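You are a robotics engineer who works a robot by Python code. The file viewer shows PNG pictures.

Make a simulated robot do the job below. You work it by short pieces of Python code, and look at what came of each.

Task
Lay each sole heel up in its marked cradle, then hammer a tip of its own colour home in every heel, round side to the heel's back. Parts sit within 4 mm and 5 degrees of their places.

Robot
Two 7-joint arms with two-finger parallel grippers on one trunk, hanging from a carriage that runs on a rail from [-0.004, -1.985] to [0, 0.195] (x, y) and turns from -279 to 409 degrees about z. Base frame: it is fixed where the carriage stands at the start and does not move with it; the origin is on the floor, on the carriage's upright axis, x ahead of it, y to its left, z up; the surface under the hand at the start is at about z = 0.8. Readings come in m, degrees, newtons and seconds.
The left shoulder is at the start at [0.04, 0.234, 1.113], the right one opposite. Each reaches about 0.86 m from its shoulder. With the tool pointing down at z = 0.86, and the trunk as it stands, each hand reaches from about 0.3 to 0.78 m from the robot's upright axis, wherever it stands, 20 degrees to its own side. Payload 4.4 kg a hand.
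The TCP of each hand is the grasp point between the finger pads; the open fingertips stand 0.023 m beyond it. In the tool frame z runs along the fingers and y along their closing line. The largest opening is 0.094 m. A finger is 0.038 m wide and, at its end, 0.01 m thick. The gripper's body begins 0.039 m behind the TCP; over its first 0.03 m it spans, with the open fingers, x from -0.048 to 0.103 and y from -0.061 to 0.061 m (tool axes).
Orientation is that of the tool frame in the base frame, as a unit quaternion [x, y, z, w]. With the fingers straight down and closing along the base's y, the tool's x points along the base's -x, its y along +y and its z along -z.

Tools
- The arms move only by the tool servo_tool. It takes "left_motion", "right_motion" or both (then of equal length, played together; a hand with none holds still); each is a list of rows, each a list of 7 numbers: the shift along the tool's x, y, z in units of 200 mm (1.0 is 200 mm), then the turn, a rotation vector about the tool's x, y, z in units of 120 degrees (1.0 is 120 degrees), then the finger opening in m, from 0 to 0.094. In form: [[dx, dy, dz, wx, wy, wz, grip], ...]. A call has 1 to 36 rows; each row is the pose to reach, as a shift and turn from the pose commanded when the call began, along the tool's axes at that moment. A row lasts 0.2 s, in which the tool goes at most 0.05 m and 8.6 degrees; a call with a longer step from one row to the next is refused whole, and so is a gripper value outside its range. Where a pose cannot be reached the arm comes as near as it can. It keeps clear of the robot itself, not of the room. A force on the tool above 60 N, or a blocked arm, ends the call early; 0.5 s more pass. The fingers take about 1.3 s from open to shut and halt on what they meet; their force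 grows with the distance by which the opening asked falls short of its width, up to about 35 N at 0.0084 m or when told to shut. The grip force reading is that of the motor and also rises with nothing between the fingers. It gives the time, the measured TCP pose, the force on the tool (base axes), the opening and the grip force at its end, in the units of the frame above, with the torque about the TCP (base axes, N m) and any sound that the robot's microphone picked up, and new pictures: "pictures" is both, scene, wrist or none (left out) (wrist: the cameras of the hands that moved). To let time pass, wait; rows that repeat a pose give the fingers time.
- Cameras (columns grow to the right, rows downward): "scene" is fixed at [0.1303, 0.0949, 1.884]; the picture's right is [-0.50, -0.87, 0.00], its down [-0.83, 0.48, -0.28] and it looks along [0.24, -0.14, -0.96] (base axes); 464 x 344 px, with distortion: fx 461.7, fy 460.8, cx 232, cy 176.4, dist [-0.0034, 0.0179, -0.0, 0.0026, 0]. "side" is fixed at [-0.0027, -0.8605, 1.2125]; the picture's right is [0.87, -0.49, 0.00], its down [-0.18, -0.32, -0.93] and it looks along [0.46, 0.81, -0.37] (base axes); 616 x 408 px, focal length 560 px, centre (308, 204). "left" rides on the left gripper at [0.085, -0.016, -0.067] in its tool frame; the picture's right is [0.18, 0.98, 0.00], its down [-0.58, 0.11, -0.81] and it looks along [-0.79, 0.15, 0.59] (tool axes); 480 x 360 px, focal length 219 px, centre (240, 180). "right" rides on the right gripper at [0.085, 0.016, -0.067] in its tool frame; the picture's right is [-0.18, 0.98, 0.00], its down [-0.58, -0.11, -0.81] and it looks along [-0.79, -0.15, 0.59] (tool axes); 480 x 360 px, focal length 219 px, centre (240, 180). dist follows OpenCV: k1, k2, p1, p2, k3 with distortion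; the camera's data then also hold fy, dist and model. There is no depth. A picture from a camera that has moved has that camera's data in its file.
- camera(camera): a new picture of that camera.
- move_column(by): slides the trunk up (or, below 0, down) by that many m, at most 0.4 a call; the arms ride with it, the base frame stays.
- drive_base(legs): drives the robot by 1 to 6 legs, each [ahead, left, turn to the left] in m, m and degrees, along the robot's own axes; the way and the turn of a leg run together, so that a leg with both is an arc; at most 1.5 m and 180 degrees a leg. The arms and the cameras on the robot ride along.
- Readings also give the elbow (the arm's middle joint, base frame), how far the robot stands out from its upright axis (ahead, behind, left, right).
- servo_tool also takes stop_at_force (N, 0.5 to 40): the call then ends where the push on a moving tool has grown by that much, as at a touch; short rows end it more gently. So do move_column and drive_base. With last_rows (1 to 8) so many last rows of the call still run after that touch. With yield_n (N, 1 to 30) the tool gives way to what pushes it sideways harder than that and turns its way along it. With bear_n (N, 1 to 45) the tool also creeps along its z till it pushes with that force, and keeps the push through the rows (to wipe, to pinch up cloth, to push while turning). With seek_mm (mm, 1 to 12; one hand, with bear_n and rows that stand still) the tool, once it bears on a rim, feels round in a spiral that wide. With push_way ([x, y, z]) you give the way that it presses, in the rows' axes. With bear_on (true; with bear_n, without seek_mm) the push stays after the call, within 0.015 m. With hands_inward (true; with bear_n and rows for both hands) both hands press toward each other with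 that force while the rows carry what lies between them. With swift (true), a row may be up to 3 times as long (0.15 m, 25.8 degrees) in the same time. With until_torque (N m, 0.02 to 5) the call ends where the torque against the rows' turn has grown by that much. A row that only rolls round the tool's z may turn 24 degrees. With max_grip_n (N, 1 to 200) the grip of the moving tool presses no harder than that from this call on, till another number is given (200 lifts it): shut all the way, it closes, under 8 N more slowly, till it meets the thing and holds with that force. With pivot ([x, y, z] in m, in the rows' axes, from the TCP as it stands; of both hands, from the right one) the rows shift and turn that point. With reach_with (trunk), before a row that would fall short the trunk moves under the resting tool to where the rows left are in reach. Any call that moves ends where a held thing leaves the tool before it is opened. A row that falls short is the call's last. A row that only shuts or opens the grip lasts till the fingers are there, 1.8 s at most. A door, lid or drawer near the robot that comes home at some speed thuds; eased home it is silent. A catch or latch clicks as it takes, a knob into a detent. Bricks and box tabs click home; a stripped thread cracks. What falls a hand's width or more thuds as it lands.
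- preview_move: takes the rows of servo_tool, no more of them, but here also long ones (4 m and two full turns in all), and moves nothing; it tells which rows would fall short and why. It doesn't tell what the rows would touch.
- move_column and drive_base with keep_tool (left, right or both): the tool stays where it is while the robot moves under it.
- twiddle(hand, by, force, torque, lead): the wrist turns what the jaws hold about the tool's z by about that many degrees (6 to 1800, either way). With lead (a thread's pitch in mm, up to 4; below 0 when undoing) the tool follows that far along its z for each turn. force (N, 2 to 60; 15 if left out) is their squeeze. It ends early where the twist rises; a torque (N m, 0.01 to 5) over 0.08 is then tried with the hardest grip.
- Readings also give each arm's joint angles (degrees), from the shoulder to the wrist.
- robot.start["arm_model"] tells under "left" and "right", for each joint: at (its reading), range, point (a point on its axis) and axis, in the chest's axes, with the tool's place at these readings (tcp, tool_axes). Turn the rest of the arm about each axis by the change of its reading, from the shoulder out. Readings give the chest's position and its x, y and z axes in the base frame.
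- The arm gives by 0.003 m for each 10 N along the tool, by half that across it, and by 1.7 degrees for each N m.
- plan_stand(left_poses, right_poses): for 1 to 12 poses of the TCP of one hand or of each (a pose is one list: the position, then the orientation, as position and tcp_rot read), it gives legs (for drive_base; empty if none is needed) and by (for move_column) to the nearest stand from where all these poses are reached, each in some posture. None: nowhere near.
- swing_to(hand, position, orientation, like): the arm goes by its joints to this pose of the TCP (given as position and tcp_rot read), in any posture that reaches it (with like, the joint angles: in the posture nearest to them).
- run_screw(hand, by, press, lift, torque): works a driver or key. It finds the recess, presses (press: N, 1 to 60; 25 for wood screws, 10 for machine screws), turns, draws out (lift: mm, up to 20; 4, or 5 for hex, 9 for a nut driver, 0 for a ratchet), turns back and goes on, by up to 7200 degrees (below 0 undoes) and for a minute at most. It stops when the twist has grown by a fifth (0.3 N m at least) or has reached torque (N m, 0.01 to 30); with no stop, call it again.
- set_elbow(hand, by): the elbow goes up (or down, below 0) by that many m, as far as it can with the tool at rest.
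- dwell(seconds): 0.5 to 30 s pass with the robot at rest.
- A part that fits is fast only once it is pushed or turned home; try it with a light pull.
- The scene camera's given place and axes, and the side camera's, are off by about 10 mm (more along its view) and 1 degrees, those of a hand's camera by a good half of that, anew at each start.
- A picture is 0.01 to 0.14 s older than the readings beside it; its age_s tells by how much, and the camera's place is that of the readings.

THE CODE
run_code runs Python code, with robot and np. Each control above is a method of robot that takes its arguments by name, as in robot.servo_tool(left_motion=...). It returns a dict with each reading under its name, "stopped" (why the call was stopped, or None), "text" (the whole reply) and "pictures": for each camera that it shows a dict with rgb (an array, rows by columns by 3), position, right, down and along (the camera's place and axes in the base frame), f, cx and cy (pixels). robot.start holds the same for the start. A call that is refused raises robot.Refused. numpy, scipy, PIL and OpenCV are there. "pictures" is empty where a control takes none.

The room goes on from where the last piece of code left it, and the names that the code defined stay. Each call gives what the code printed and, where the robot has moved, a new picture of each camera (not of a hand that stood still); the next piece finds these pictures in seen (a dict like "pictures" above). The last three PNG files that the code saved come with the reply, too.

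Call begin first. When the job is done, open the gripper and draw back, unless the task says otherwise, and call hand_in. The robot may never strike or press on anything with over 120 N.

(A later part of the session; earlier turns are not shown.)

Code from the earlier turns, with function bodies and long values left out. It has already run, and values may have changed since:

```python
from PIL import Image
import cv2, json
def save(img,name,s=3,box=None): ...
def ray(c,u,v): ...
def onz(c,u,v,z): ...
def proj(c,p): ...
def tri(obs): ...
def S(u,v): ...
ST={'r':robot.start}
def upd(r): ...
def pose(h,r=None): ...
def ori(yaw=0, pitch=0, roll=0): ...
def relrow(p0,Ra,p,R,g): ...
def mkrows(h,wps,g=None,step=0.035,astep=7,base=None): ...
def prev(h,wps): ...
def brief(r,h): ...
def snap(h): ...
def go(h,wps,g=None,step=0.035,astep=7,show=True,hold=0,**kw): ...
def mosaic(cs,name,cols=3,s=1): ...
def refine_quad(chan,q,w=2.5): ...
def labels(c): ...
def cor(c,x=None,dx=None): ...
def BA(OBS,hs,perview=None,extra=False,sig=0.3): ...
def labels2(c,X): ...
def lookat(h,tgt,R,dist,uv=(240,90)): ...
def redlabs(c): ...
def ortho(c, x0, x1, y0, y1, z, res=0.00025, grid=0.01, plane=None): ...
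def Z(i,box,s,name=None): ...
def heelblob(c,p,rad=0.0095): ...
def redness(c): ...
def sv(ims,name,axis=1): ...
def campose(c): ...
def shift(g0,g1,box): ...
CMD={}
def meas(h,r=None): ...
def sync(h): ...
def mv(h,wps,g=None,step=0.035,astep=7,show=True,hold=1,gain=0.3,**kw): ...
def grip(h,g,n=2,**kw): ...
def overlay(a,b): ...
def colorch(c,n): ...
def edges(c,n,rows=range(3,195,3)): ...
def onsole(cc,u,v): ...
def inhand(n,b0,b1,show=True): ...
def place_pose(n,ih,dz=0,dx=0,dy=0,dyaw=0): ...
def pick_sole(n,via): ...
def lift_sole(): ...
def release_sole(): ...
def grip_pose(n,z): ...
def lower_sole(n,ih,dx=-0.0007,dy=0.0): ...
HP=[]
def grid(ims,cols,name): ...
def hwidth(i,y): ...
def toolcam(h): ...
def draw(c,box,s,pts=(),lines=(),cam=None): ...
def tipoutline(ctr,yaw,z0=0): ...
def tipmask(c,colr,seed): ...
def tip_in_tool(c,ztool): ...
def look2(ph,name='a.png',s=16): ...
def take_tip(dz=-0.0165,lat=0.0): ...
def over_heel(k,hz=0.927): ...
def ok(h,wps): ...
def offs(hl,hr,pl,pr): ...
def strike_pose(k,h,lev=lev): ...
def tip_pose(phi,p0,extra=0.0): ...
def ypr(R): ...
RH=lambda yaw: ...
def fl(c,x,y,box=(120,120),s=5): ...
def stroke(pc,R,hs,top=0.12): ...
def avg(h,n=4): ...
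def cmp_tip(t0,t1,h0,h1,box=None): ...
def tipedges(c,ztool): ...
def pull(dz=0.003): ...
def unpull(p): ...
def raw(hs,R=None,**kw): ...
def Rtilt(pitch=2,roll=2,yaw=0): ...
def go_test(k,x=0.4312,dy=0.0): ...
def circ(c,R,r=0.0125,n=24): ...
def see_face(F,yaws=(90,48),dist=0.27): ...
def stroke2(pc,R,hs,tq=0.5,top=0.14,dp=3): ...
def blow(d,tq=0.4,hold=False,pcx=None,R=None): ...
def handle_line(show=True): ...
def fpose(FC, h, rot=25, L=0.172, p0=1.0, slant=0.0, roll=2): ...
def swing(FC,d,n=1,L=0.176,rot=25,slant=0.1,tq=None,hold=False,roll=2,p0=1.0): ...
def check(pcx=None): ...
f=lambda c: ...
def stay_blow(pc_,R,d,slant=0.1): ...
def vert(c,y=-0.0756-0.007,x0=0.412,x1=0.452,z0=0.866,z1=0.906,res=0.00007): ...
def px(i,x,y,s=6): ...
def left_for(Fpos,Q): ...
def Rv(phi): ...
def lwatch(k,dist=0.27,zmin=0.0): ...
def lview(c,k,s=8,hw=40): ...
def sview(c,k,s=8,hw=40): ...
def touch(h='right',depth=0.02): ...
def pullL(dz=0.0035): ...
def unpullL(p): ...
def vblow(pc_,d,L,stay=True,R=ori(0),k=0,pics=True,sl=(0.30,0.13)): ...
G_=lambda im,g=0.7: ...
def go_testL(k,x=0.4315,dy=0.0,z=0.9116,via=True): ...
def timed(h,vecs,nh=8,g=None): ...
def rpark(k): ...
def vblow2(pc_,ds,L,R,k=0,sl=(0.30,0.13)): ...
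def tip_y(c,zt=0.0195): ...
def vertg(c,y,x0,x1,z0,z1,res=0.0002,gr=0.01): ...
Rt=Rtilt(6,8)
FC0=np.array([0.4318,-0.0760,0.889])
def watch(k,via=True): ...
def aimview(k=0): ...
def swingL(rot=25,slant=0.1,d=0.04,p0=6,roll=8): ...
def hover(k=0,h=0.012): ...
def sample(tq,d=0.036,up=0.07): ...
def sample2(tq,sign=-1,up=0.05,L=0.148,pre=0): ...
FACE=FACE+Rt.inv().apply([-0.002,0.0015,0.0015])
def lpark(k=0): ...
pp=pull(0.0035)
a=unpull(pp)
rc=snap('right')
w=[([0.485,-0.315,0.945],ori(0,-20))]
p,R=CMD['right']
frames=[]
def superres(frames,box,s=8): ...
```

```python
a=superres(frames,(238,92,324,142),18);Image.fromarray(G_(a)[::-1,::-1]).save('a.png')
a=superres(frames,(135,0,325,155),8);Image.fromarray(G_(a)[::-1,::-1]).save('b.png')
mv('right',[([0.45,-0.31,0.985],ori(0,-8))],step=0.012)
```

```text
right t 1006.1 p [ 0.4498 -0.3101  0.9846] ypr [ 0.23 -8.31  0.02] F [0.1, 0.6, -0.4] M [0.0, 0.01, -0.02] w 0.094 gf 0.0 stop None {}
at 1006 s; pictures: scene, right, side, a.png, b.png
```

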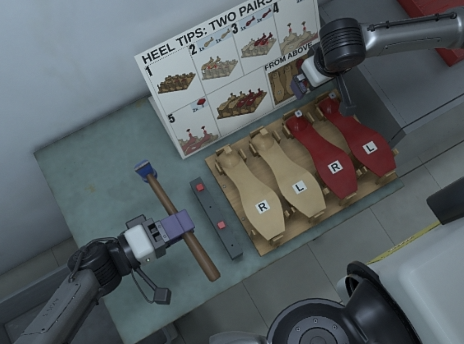

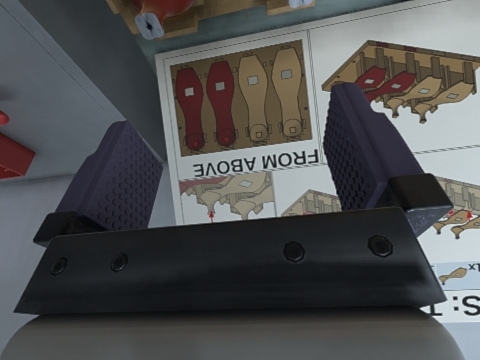

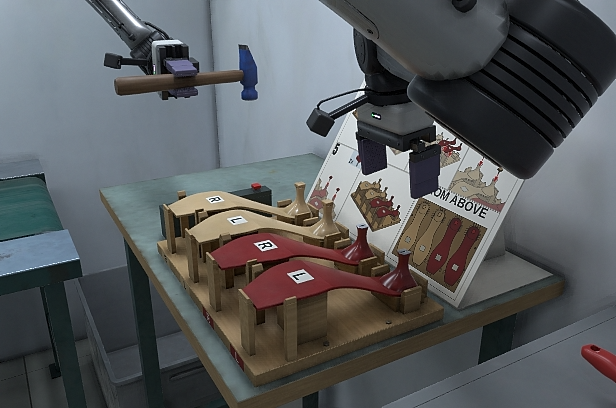

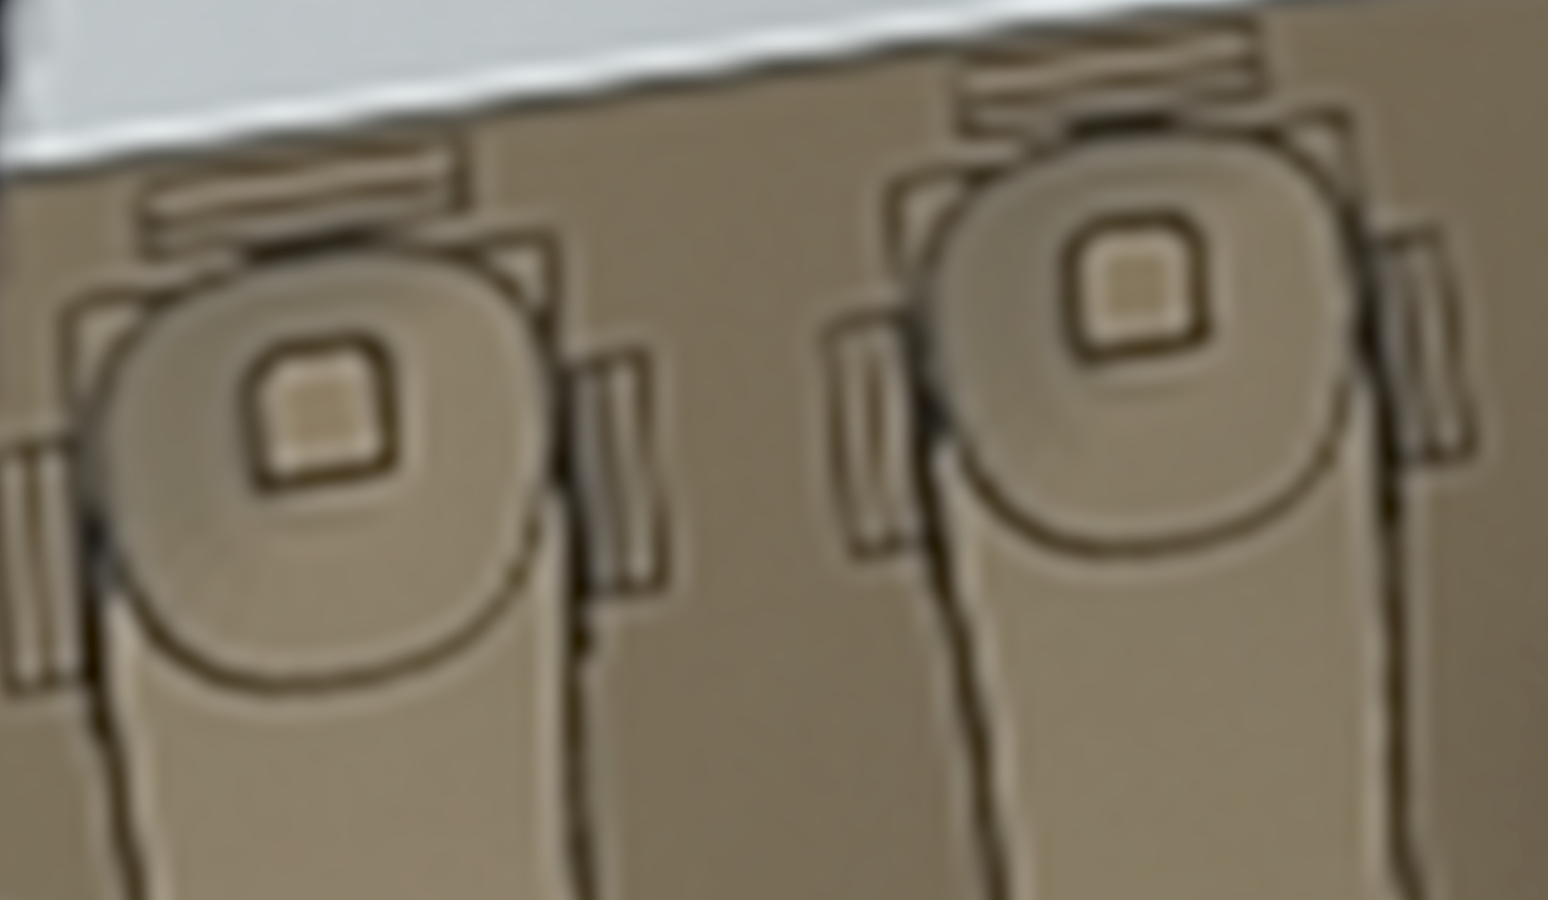

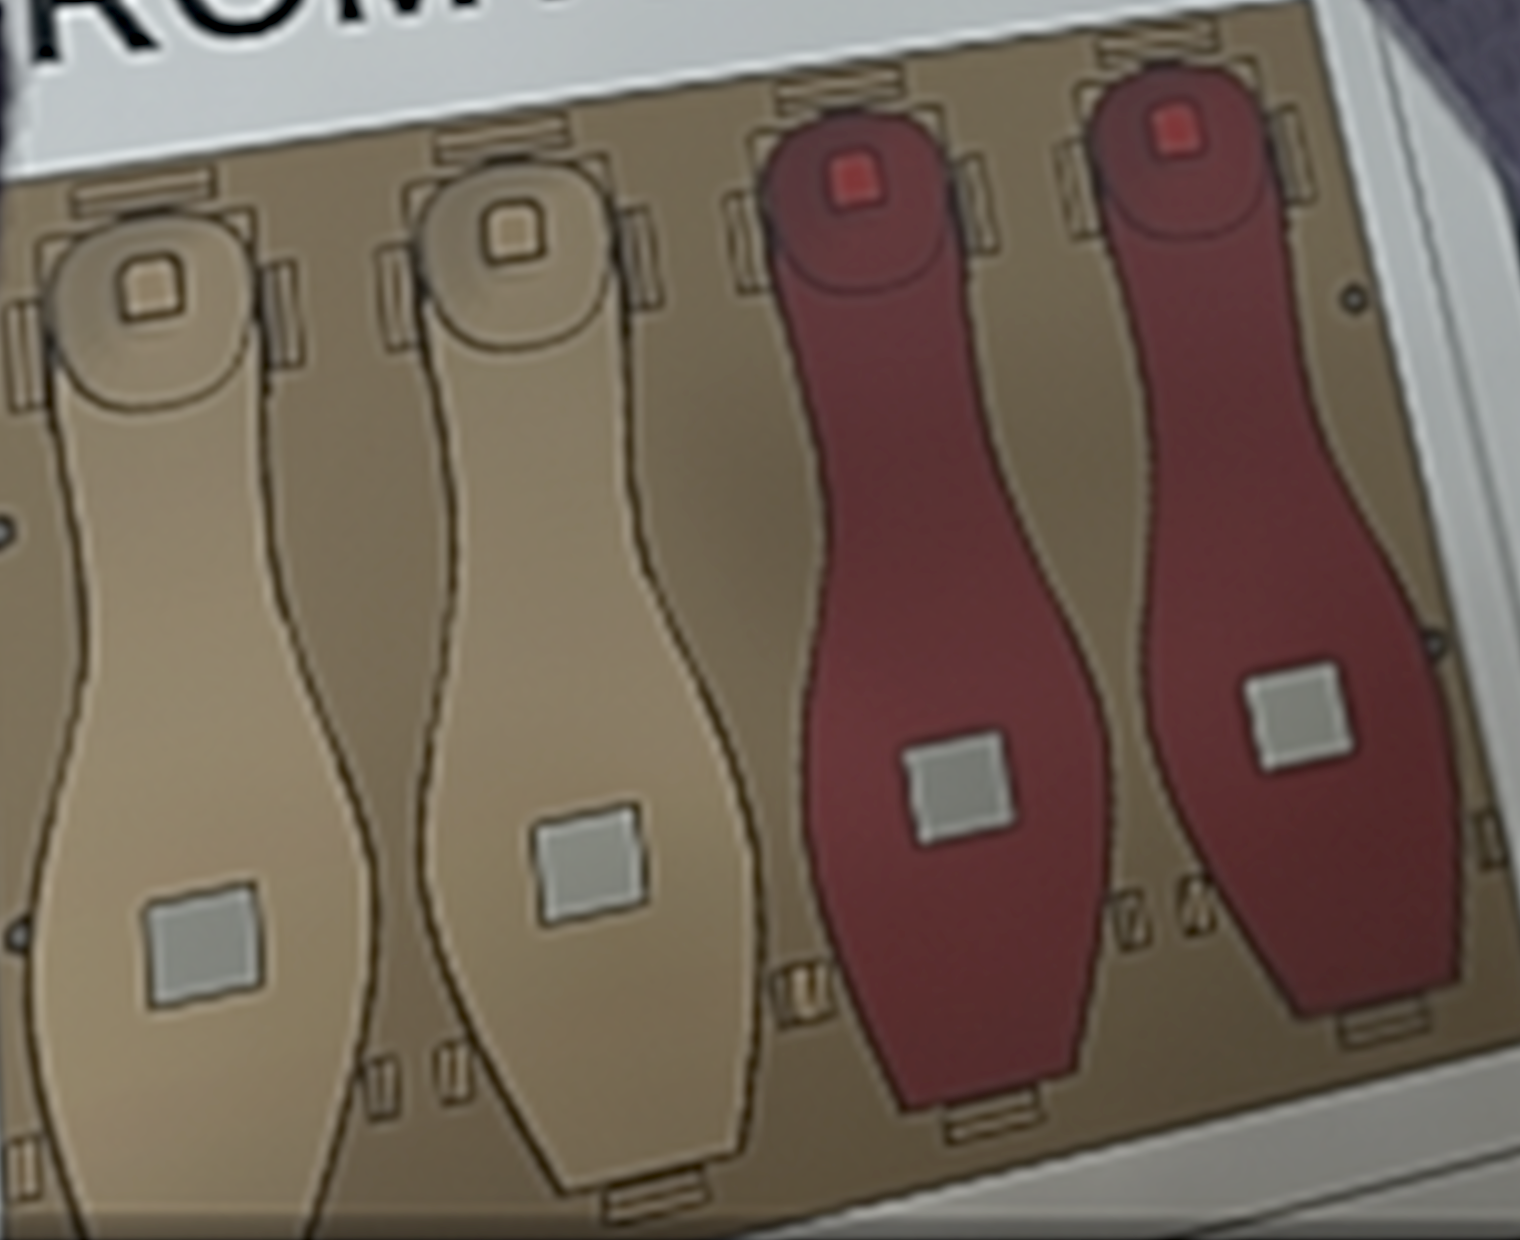

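```python
watch(0,via=False)
FACE=FACE+Rt.inv().apply([-0.0005,0.0046,0.002]);pt=FC0-Rt.apply(FACE)
def ltouch(k):
    global FACE,pt
    mv('left',[(pt+[0,0,0.05],Rt),(pt+[0,0,0.008],Rt)],step=0.015,astep=4,hold=3)
    r=mv('left',[(pt+[0,0,-0.008],Rt)],step=0.0006,stop_at_force=2,hold=1,gain=0)
    dz=CMD['left'][0][2]+0.0008-pt[2];print('dz',dz);aimview(k)
    if r['stopped'] and abs(dz)<0.005:
        FACE=FACE+Rt.inv().apply([0,0,-dz]);pt=FC0-Rt.apply(FACE)
    mv('left',[(pt+[0,0,0.02],Rt)],step=0.01,hold=1,show=False)
w=[(pt+[0,0,0.09],Rt)]
if ok('left',w): mv('left',w,step=0.02,astep=4);ltouch(0)
```

```text
right t 1009.5 p [ 0.4269 -0.2508  0.9556] ypr [ 90.36 -21.81  -0.19] F [0.3, -0.4, 0.5] M [-0.01, 0.0, 0.0] w 0.094 gf 0.0 stop None {}
left t 1012.0 p [ 0.3163 -0.0773  1.0389] ypr [ 0.02 -6.01  7.97] F [0.6, -0.4, -5.1] M [0.02, 0.48, -0.01] w 0.025 gf 35.1 stop None {}
left t 1013.9 p [ 0.3158 -0.0777  0.9571] ypr [-0.07 -6.    8.01] F [-0.3, 0.2, -4.8] M [-0.03, 0.51, -0.02] w 0.025 gf 35.3 stop None {}
left t 1017.5 p [ 0.3148 -0.0783  0.9513] ypr [-0.05 -5.6   7.98] F [1.0, -0.1, -3.5] M [-0.02, 0.34, -0.02] w 0.025 gf 35.0 stop stopped in row 15 (left hand): the force on the tool changed by as much as was asked; the commanded pose now lies on the row's line, as far along as the tool got {}
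dz 0.002179134029563712
at 1018 s; pictures: scene, right, left, side, a.png, b.png
```

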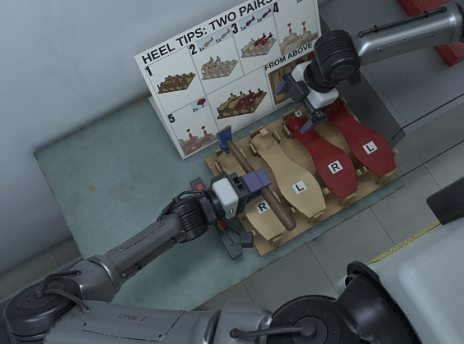

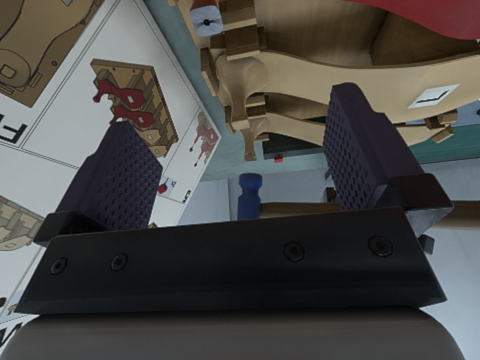

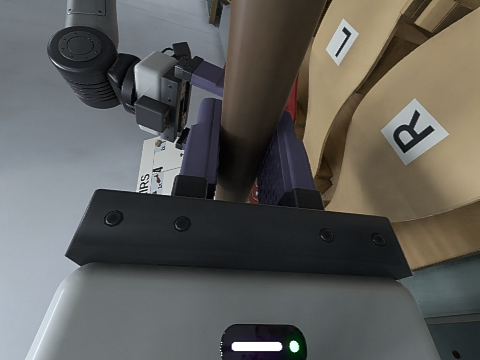

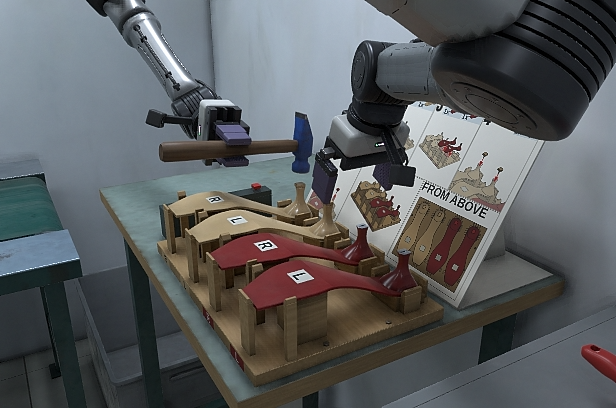

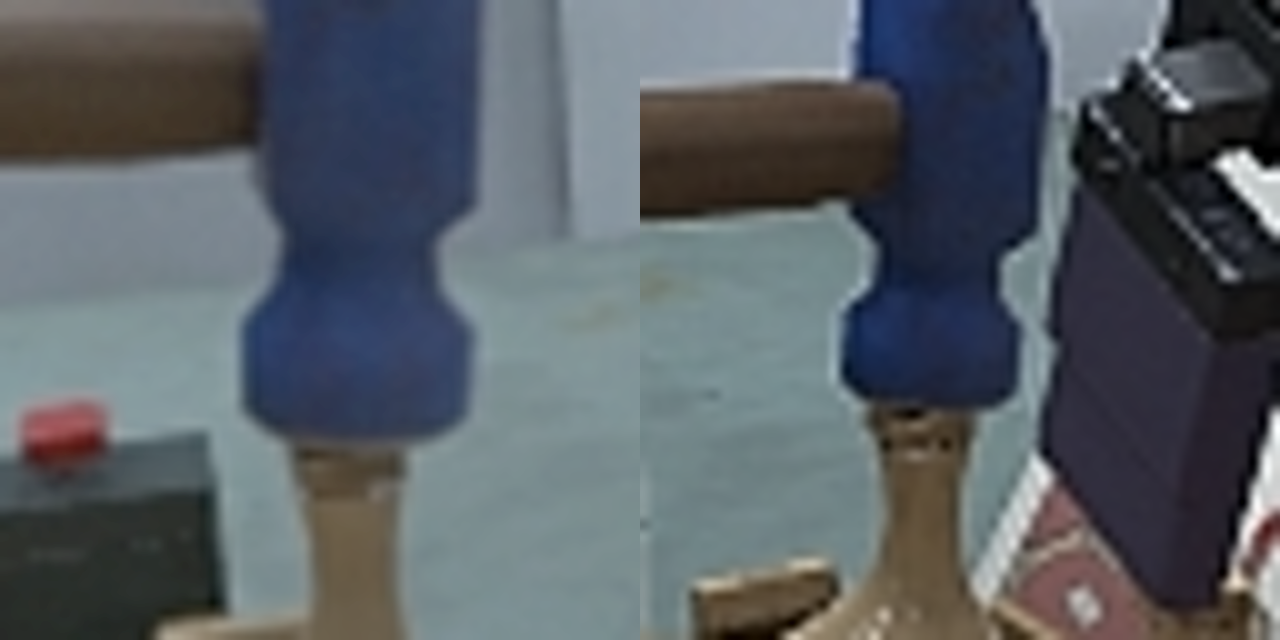

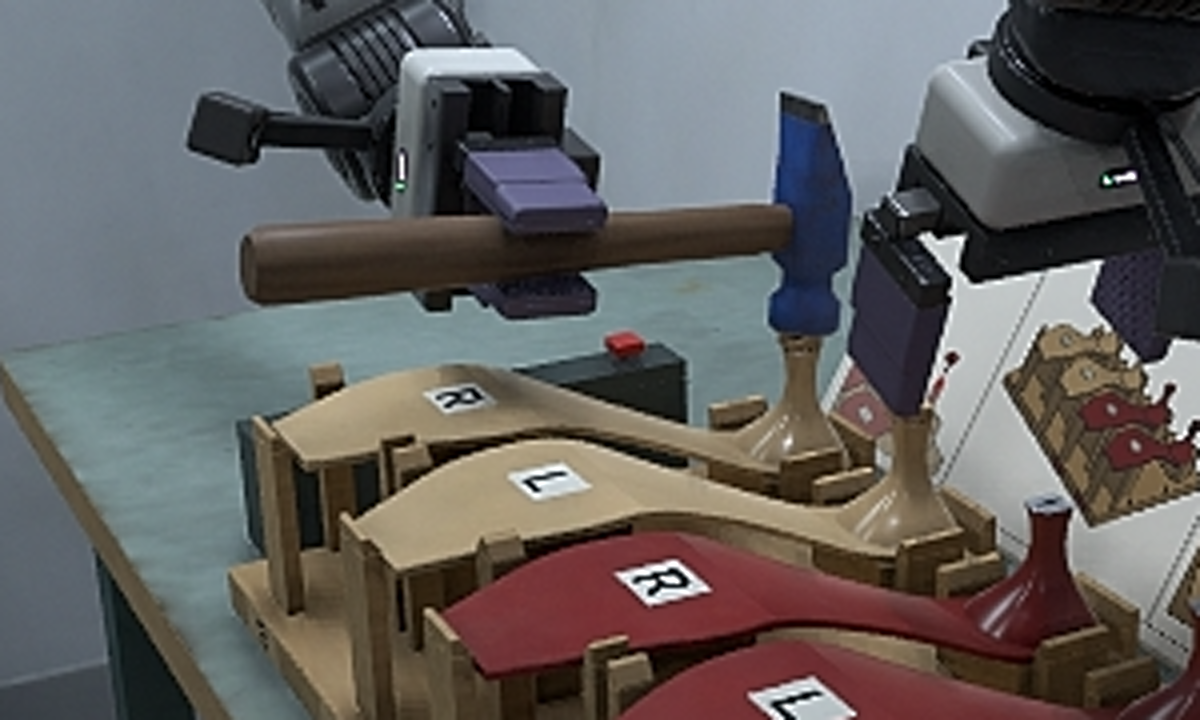

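```python
def series(k,ds=(0.042,0.045,0.043,0.046,0.044),slant=0.16,p0=8,dx=-0.002):
    mv('left',[(pt+[0,0,0.1],Rt)],step=0.02,astep=4,hold=1,show=False)
    s0=snap('side');w0=ST['r']['left_grip_width']
    for d in ds:
        r=swing(FC0+[dx,0,0],d,L=swingL(d=d,p0=p0,slant=slant),p0=p0,roll=8,slant=slant)
        if r['stopped'] or abs(r['left_grip_width']-w0)>0.0004: break
    hover(k);s1=snap('side');save(overlay(s0['rgb'],s1['rgb']),'c.png',4,(140,160,460,350))
series(0)
```

```text
left t 1022.6 p [ 0.299  -0.101   1.0689] ypr [ 0.28 11.49  7.64] F [0.4, 0.3, -4.1] M [-0.02, 0.51, 0.02] w 0.025 gf 35.3 stop None
left t 1024.7 p [ 0.3014 -0.1015  1.0657] ypr [ 0.16 10.83  7.58] F [-0.5, 0.4, -4.9] M [-0.04, 0.52, -0.02] w 0.025 gf 34.7 stop None
left t 1026.6 p [ 0.3    -0.0974  1.0689] ypr [-0.15 11.38  7.84] F [-0.3, -1.0, -4.9] M [-0.03, 0.49, -0.01] w 0.025 gf 35.1 stop None
left t 1028.6 p [ 0.2993 -0.1008  1.0647] ypr [-0.1  10.9   7.69] F [-0.3, -0.4, -4.9] M [-0.01, 0.49, -0.01] w 0.025 gf 34.9 stop None
left t 1030.8 p [ 0.2986 -0.103   1.0676] ypr [-0.01 11.55  7.98] F [-0.2, 0.2, -4.0] M [-0.03, 0.5, 0.02] w 0.025 gf 35.1 stop None
left t 1033.2 p [ 0.3142 -0.0785  0.965 ] ypr [-0.11 -5.9   7.95] F [0.2, 0.0, -4.9] M [-0.03, 0.53, -0.02] w 0.025 gf 34.8 stop None {}
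at 1033 s; pictures: scene, left, side, a.png, b.png, c.png
```

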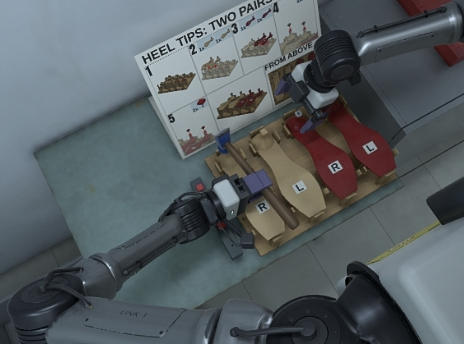

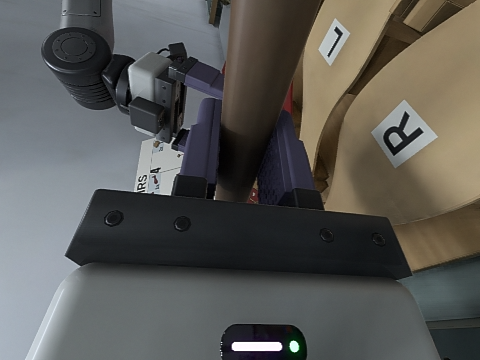

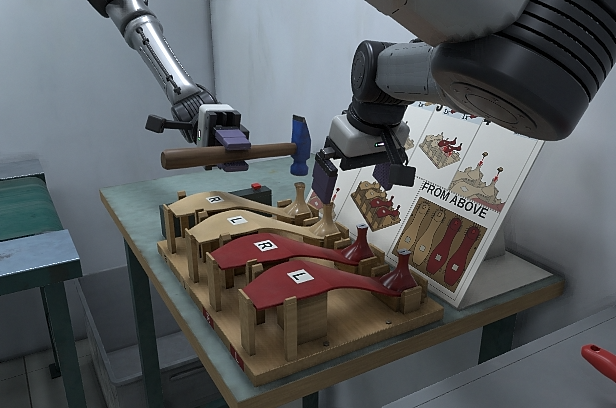

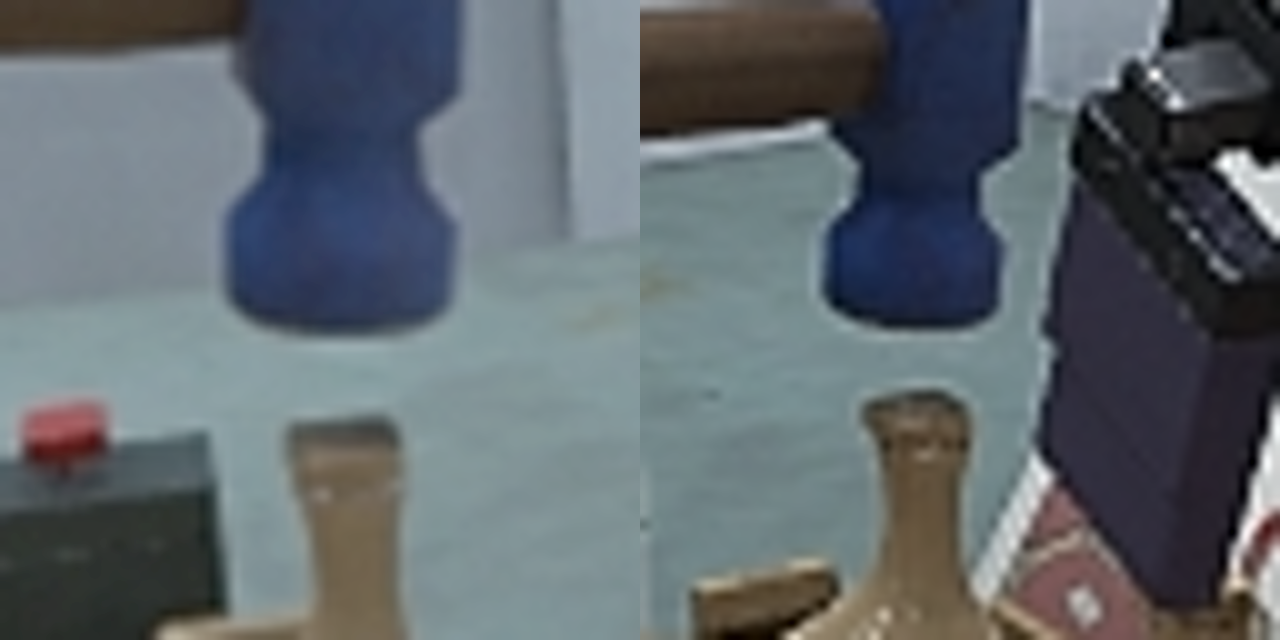

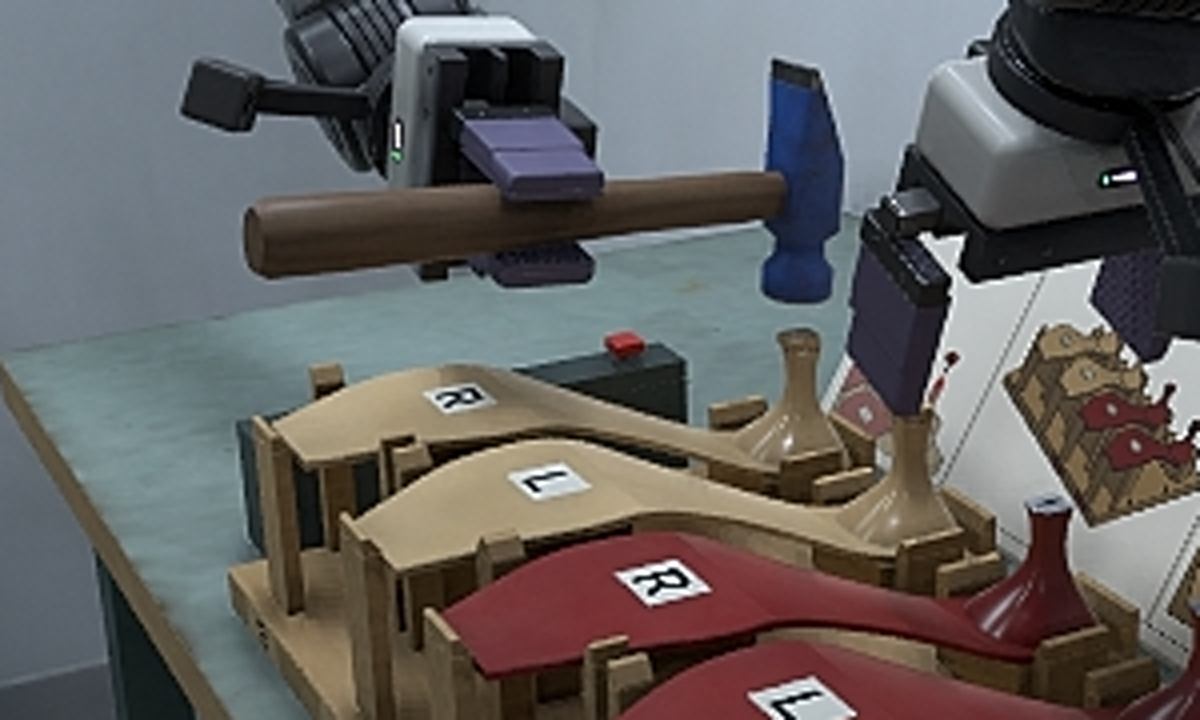

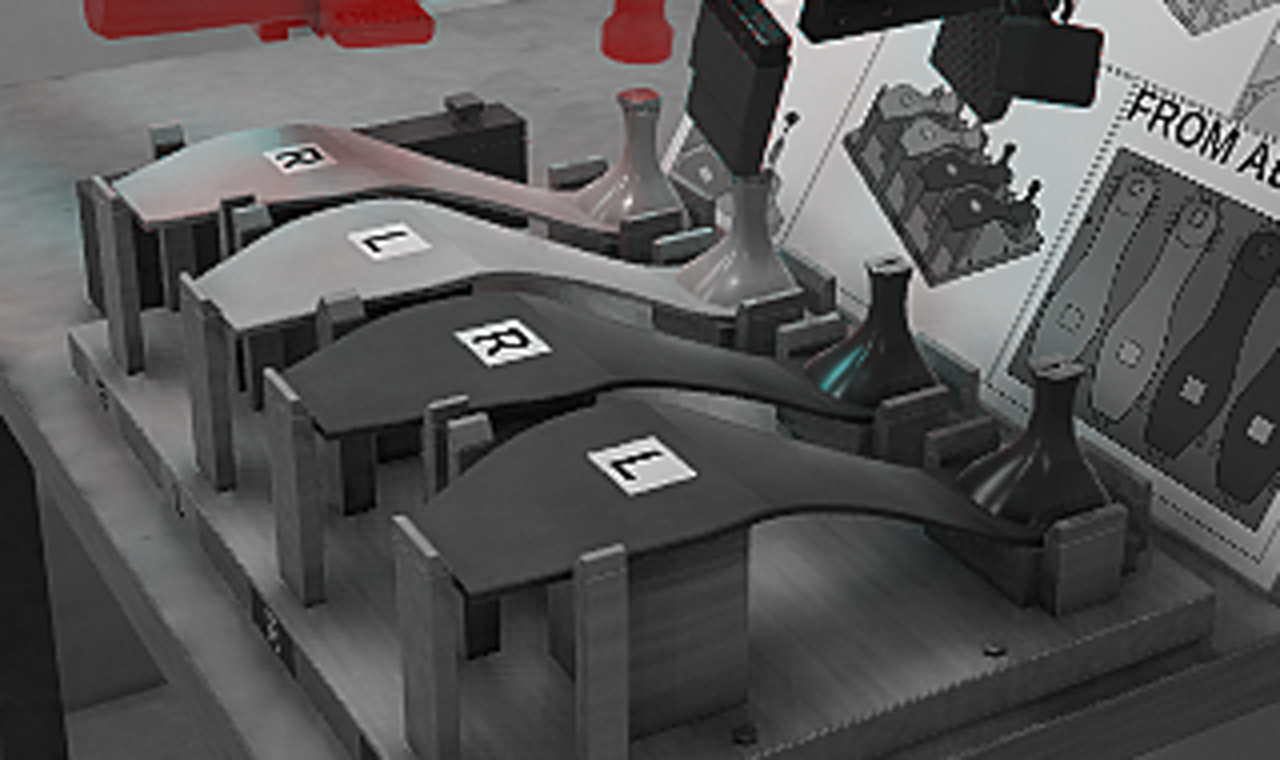

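```python
FACE=FACE+Rt.inv().apply([0,0.002,0])
def next_heel(k,dy):
    global FC0,pt
    p,R=CMD['left'];mv('left',[([p[0],p[1],1.03],R)],step=0.02,hold=1,show=False)
    r=upd(robot.drive_base(legs=[[0,dy,0]]));print(r['robot x, y, heading'],r['stopped']);sync('left');sync('right')
    FC0=np.array([HP[k][0]+0.0007,HP[k][1]-0.0002,0.889]);pt=FC0-Rt.apply(FACE)
next_heel(1,-0.092)
ltouch(1)
ph=fpose(FC0,0,p0=8,roll=8)[0];Rq=Rtilt(-4,8)
w=[(ph+[0,0,0.005],Rq)]
if ok('left',w+[(ph+[0,0,-0.02],Rq)]):
    mv('left',w,step=0.005,astep=3,hold=1)
    r=mv('left',[(ph+[0,0,-0.019],Rq)],step=0.001,stop_at_force=2,hold=1,gain=0)
    sd=snap('side');Z(sd,(130,100,370,260),5,'c.png')
    mv('left',[(ph+[0,0,0.03],Rq)],step=0.01,hold=1)
```

```text
[-0.0013, -0.2917, -0.1] None
left t 1037.6 p [ 0.3154 -0.1726  0.9584] ypr [-0.11 -5.94  7.96] F [0.3, 0.6, -4.8] M [0.0, 0.52, 0.01] w 0.025 gf 35.0 stop None {}
left t 1041.8 p [ 0.3152 -0.1718  0.9516] ypr [-0.06 -5.68  8.01] F [-0.8, 0.0, -3.8] M [-0.05, 0.38, 0.01] w 0.025 gf 35.0 stop stopped in row 18 (left hand): the force on the tool changed by as much as was asked; the commanded pose now lies on the row's line, as far along as the tool got {}
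dz 0.00033630096010683896
left t 1044.3 p [ 0.3178 -0.1713  0.9596] ypr [-0.09  3.72  8.05] F [-0.5, 0.1, -5.0] M [-0.04, 0.48, -0.02] w 0.025 gf 35.6 stop None {}
left t 1049.5 p [ 0.3162 -0.1715  0.9377] ypr [-0.07  3.7   7.98] F [0.8, 0.4, -5.1] M [-0.03, 0.49, 0.0] w 0.025 gf 34.6 stop None {}
left t 1050.9 p [ 0.3181 -0.1711  0.9858] ypr [0.02 3.89 7.98] F [-0.3, -0.6, -4.4] M [-0.03, 0.53, 0.01] w 0.025 gf 34.7 stop None {}
at 1051 s; pictures: scene, right, left, side, a.png, b.png, c.png
```

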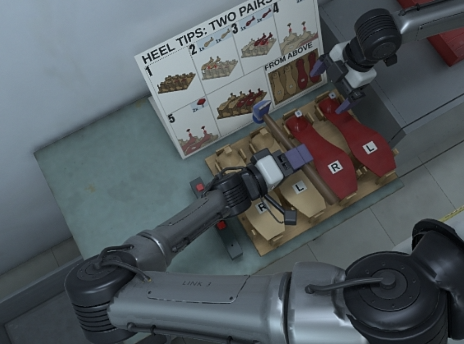

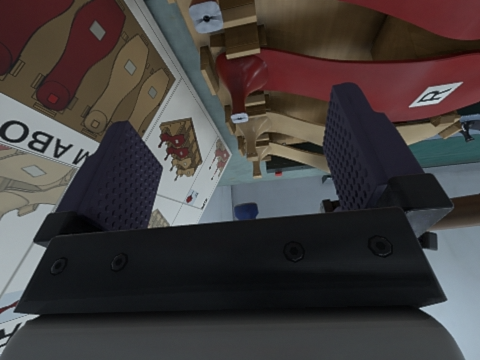

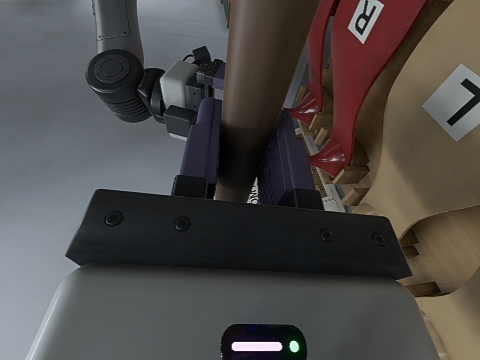

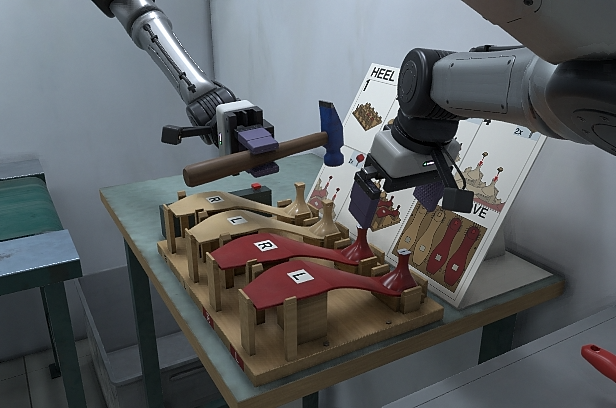

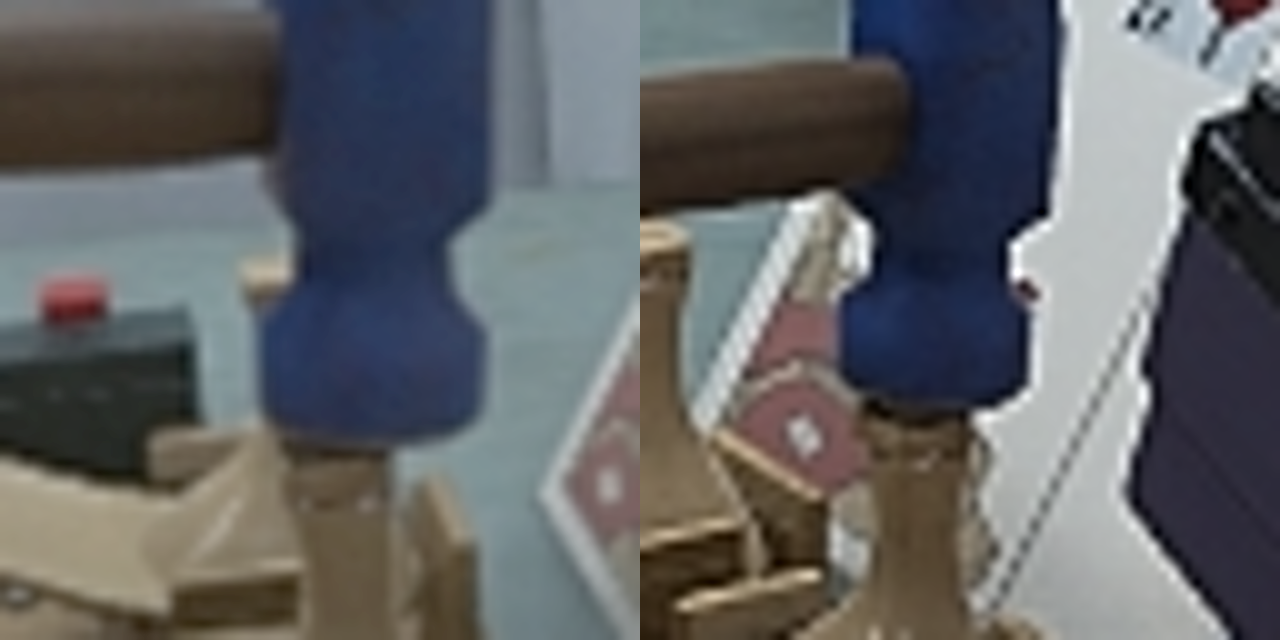

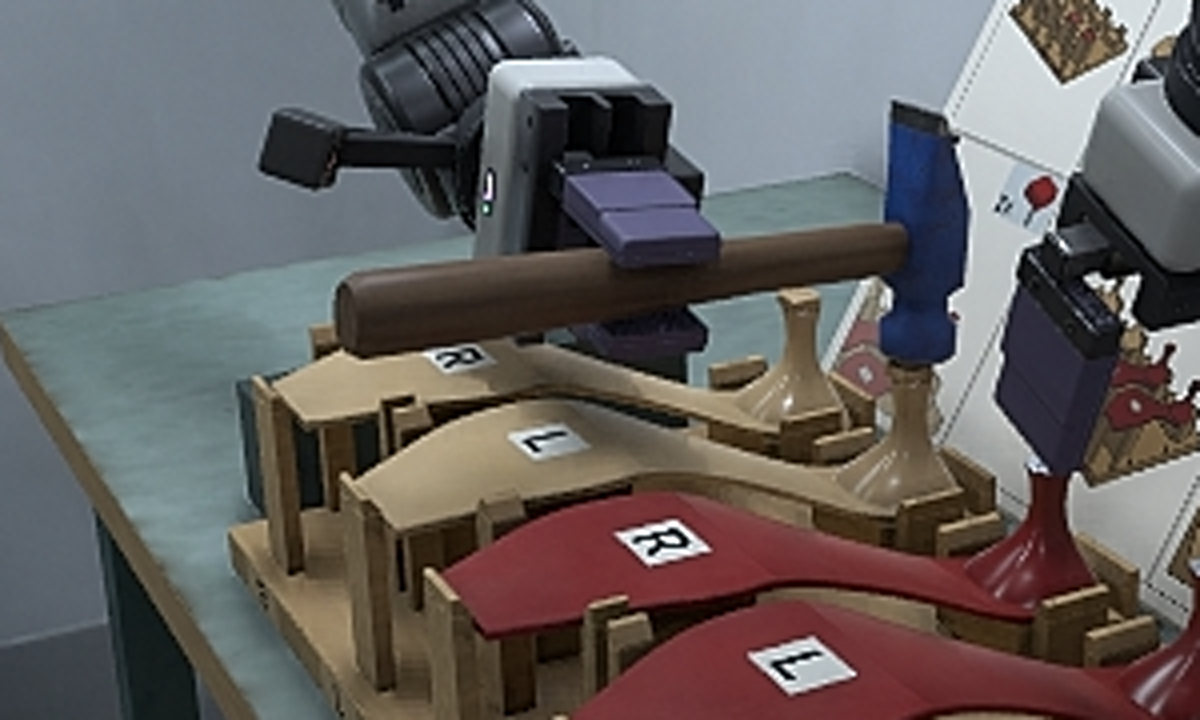

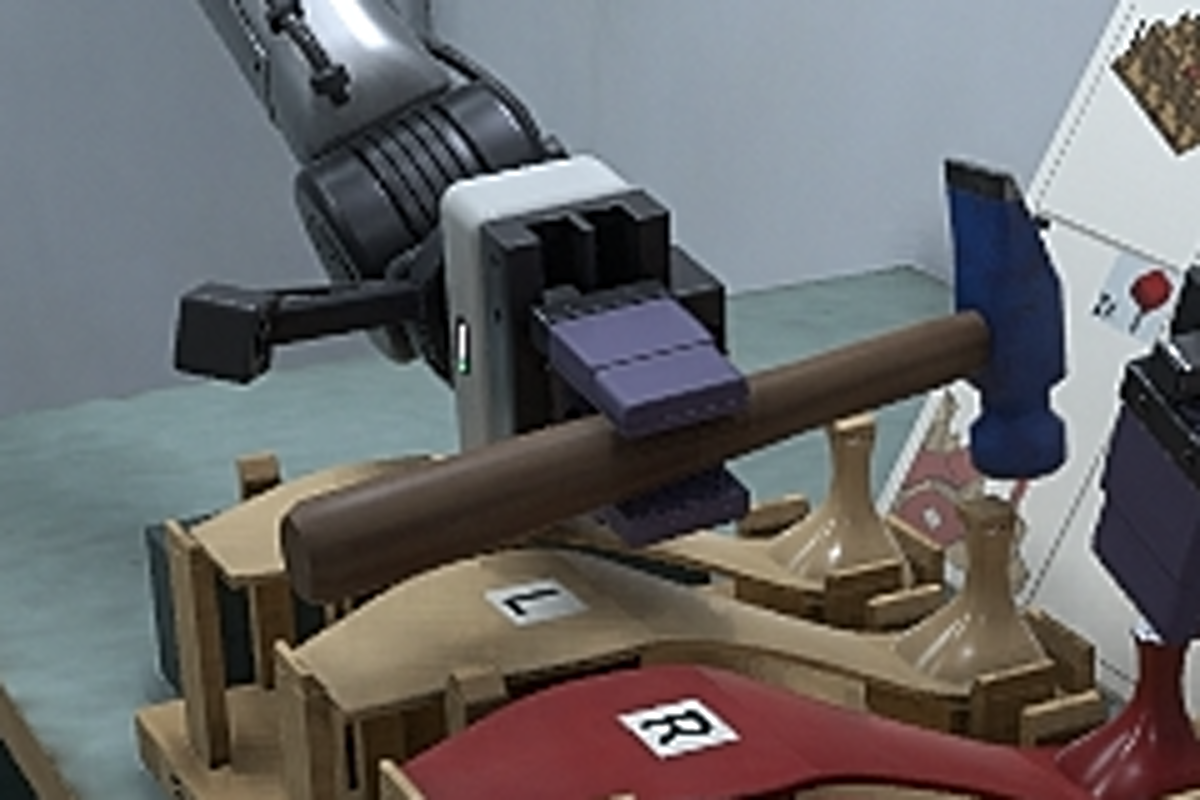

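```python
FC0=FC0+[-0.0035,-0.002,0];pt=FC0-Rt.apply(FACE)
series(1,ds=(0.040,0.044,0.042,0.045,0.043))
```

```text
left t 1055.2 p [ 0.2962 -0.1991  1.0715] ypr [-0.08 11.79  7.66] F [-0.4, 0.6, -4.3] M [-0.02, 0.5, -0.01] w 0.025 gf 34.7 stop None
left t 1057.2 p [ 0.2962 -0.1973  1.0657] ypr [-0.05 11.14  7.84] F [0.4, -0.6, -3.8] M [-0.02, 0.48, 0.0] w 0.025 gf 35.0 stop None
left t 1059.1 p [ 0.2937 -0.1972  1.0677] ypr [ 0.2  11.98  8.03] F [-0.1, -0.1, -3.9] M [-0.05, 0.52, 0.0] w 0.025 gf 35.3 stop None
left t 1061.0 p [ 0.2955 -0.1947  1.0637] ypr [ 0.1  11.15  7.98] F [-0.8, 0.0, -5.2] M [-0.04, 0.54, 0.0] w 0.0248 gf 35.0 stop None
left t 1063.0 p [ 0.2967 -0.1991  1.0686] ypr [-0.15 11.22  8.01] F [-0.5, 0.0, -4.4] M [-0.03, 0.53, 0.0] w 0.0248 gf 34.7 stop None
left t 1065.5 p [ 0.311  -0.1736  0.9653] ypr [ 0.02 -5.81  8.12] F [0.3, -0.1, -5.8] M [-0.07, 0.52, 0.0] w 0.0248 gf 35.2 stop None {}
at 1066 s; pictures: scene, left, side, a.png, b.png, c.png
```

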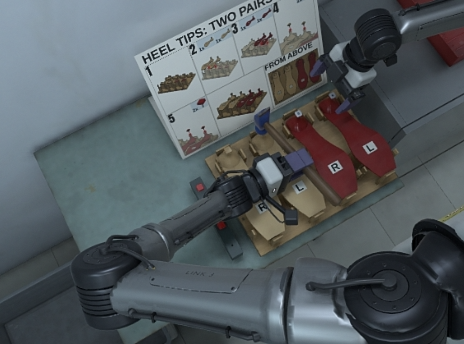

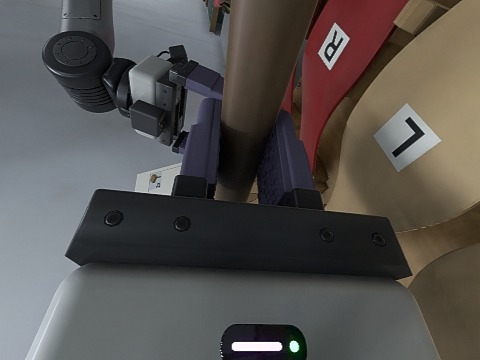

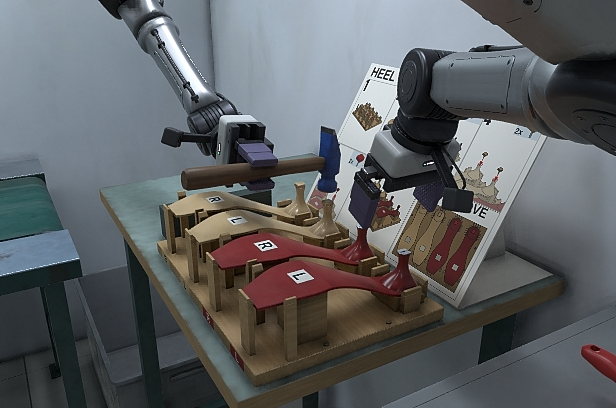

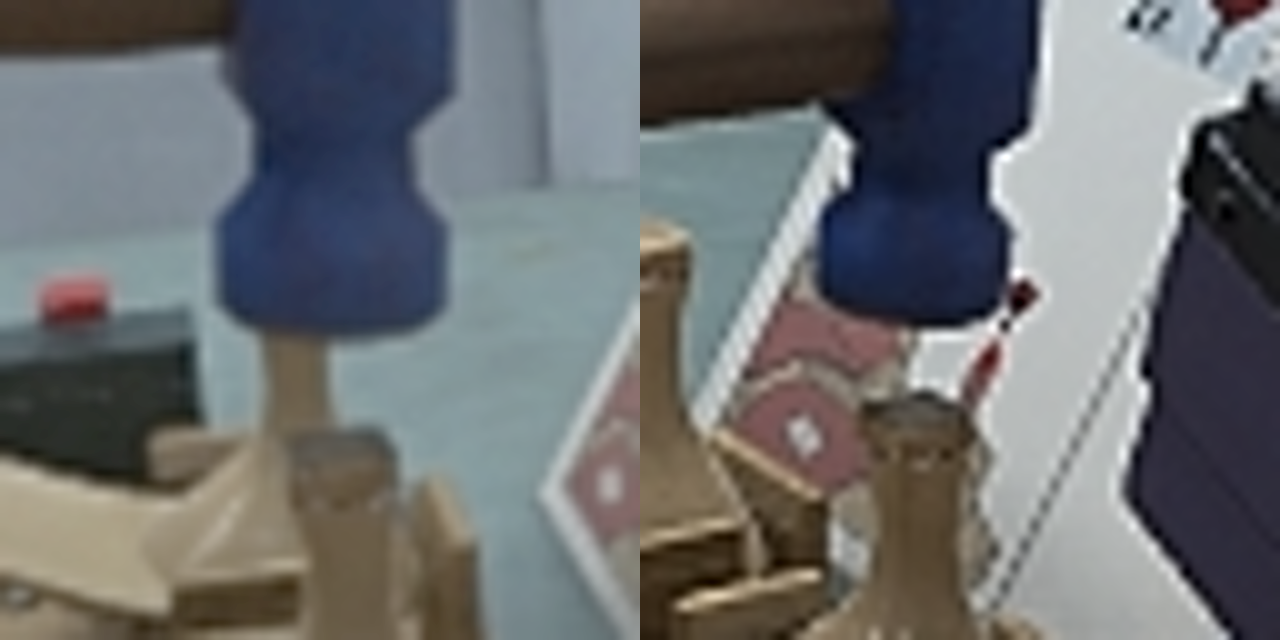

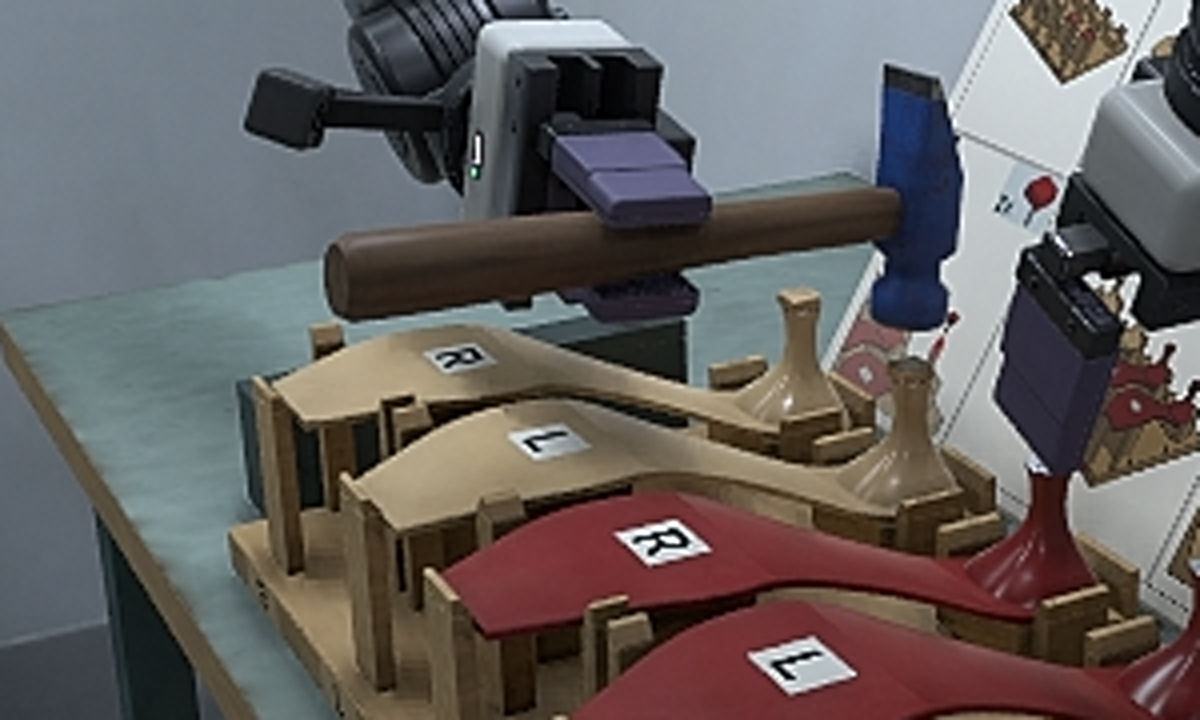

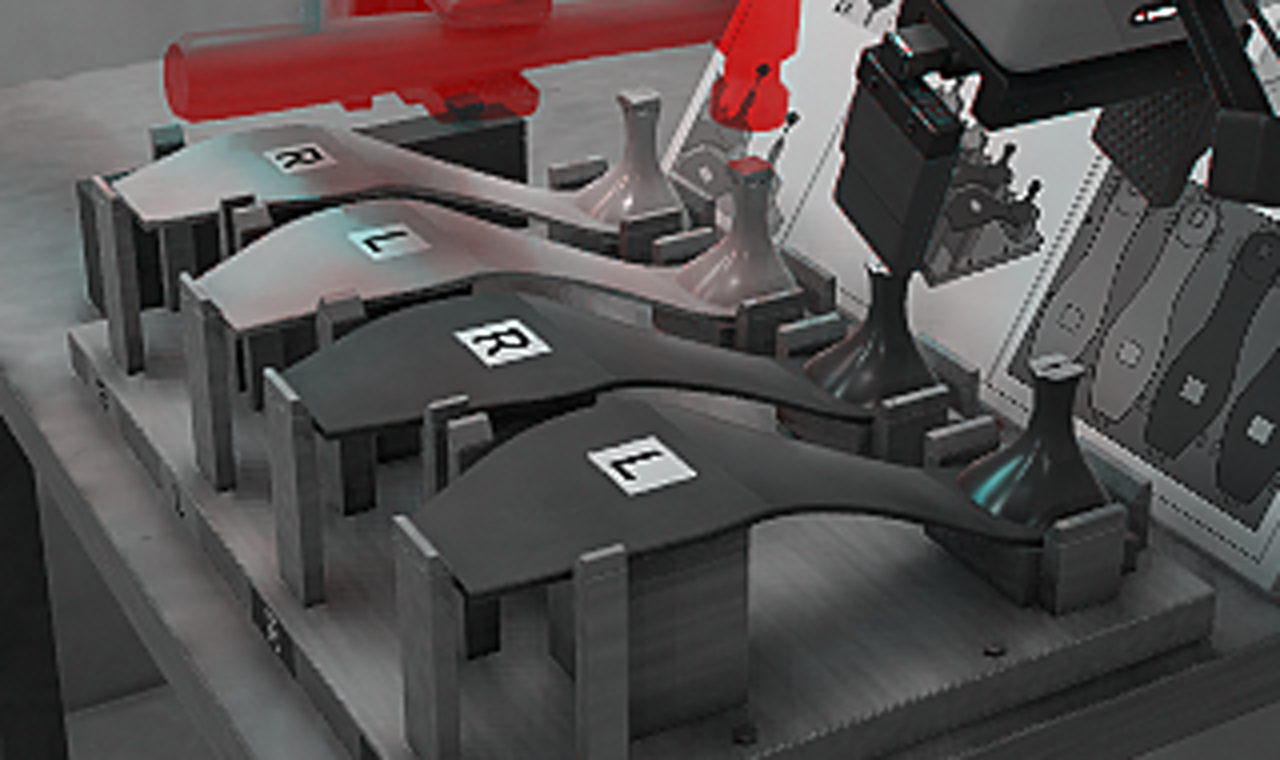

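```python
lpark(1);c=go_test(1,x=0.4302,dy=-0.0002);print(tip_y(c))
```

```text
left t 1068.9 p [0.3017 0.007  1.0509] ypr [-0.1   0.04  7.88] F [-0.5, 0.8, -5.5] M [-0.04, 0.55, -0.03] w 0.0248 gf 35.5 stop None {}
right t 1073.2 p [ 0.4296 -0.1674  0.931 ] ypr [ 0.01  0.2  -0.19] F [0.0, 0.2, 0.1] M [-0.03, 0.01, 0.01] w 0.0401 gf 0.1 stop None {}
right t 1076.6 p [ 0.431  -0.1678  0.9107] ypr [ 0.12  0.19 -0.13] F [0.0, 0.3, 0.1] M [-0.03, -0.02, -0.02] w 0.0263 gf 0.1 stop None {}
(np.float64(-0.0009625000000000705), np.float64(0.014424999999999914))
at 1077 s; pictures: scene, right, left, side, a.png
```

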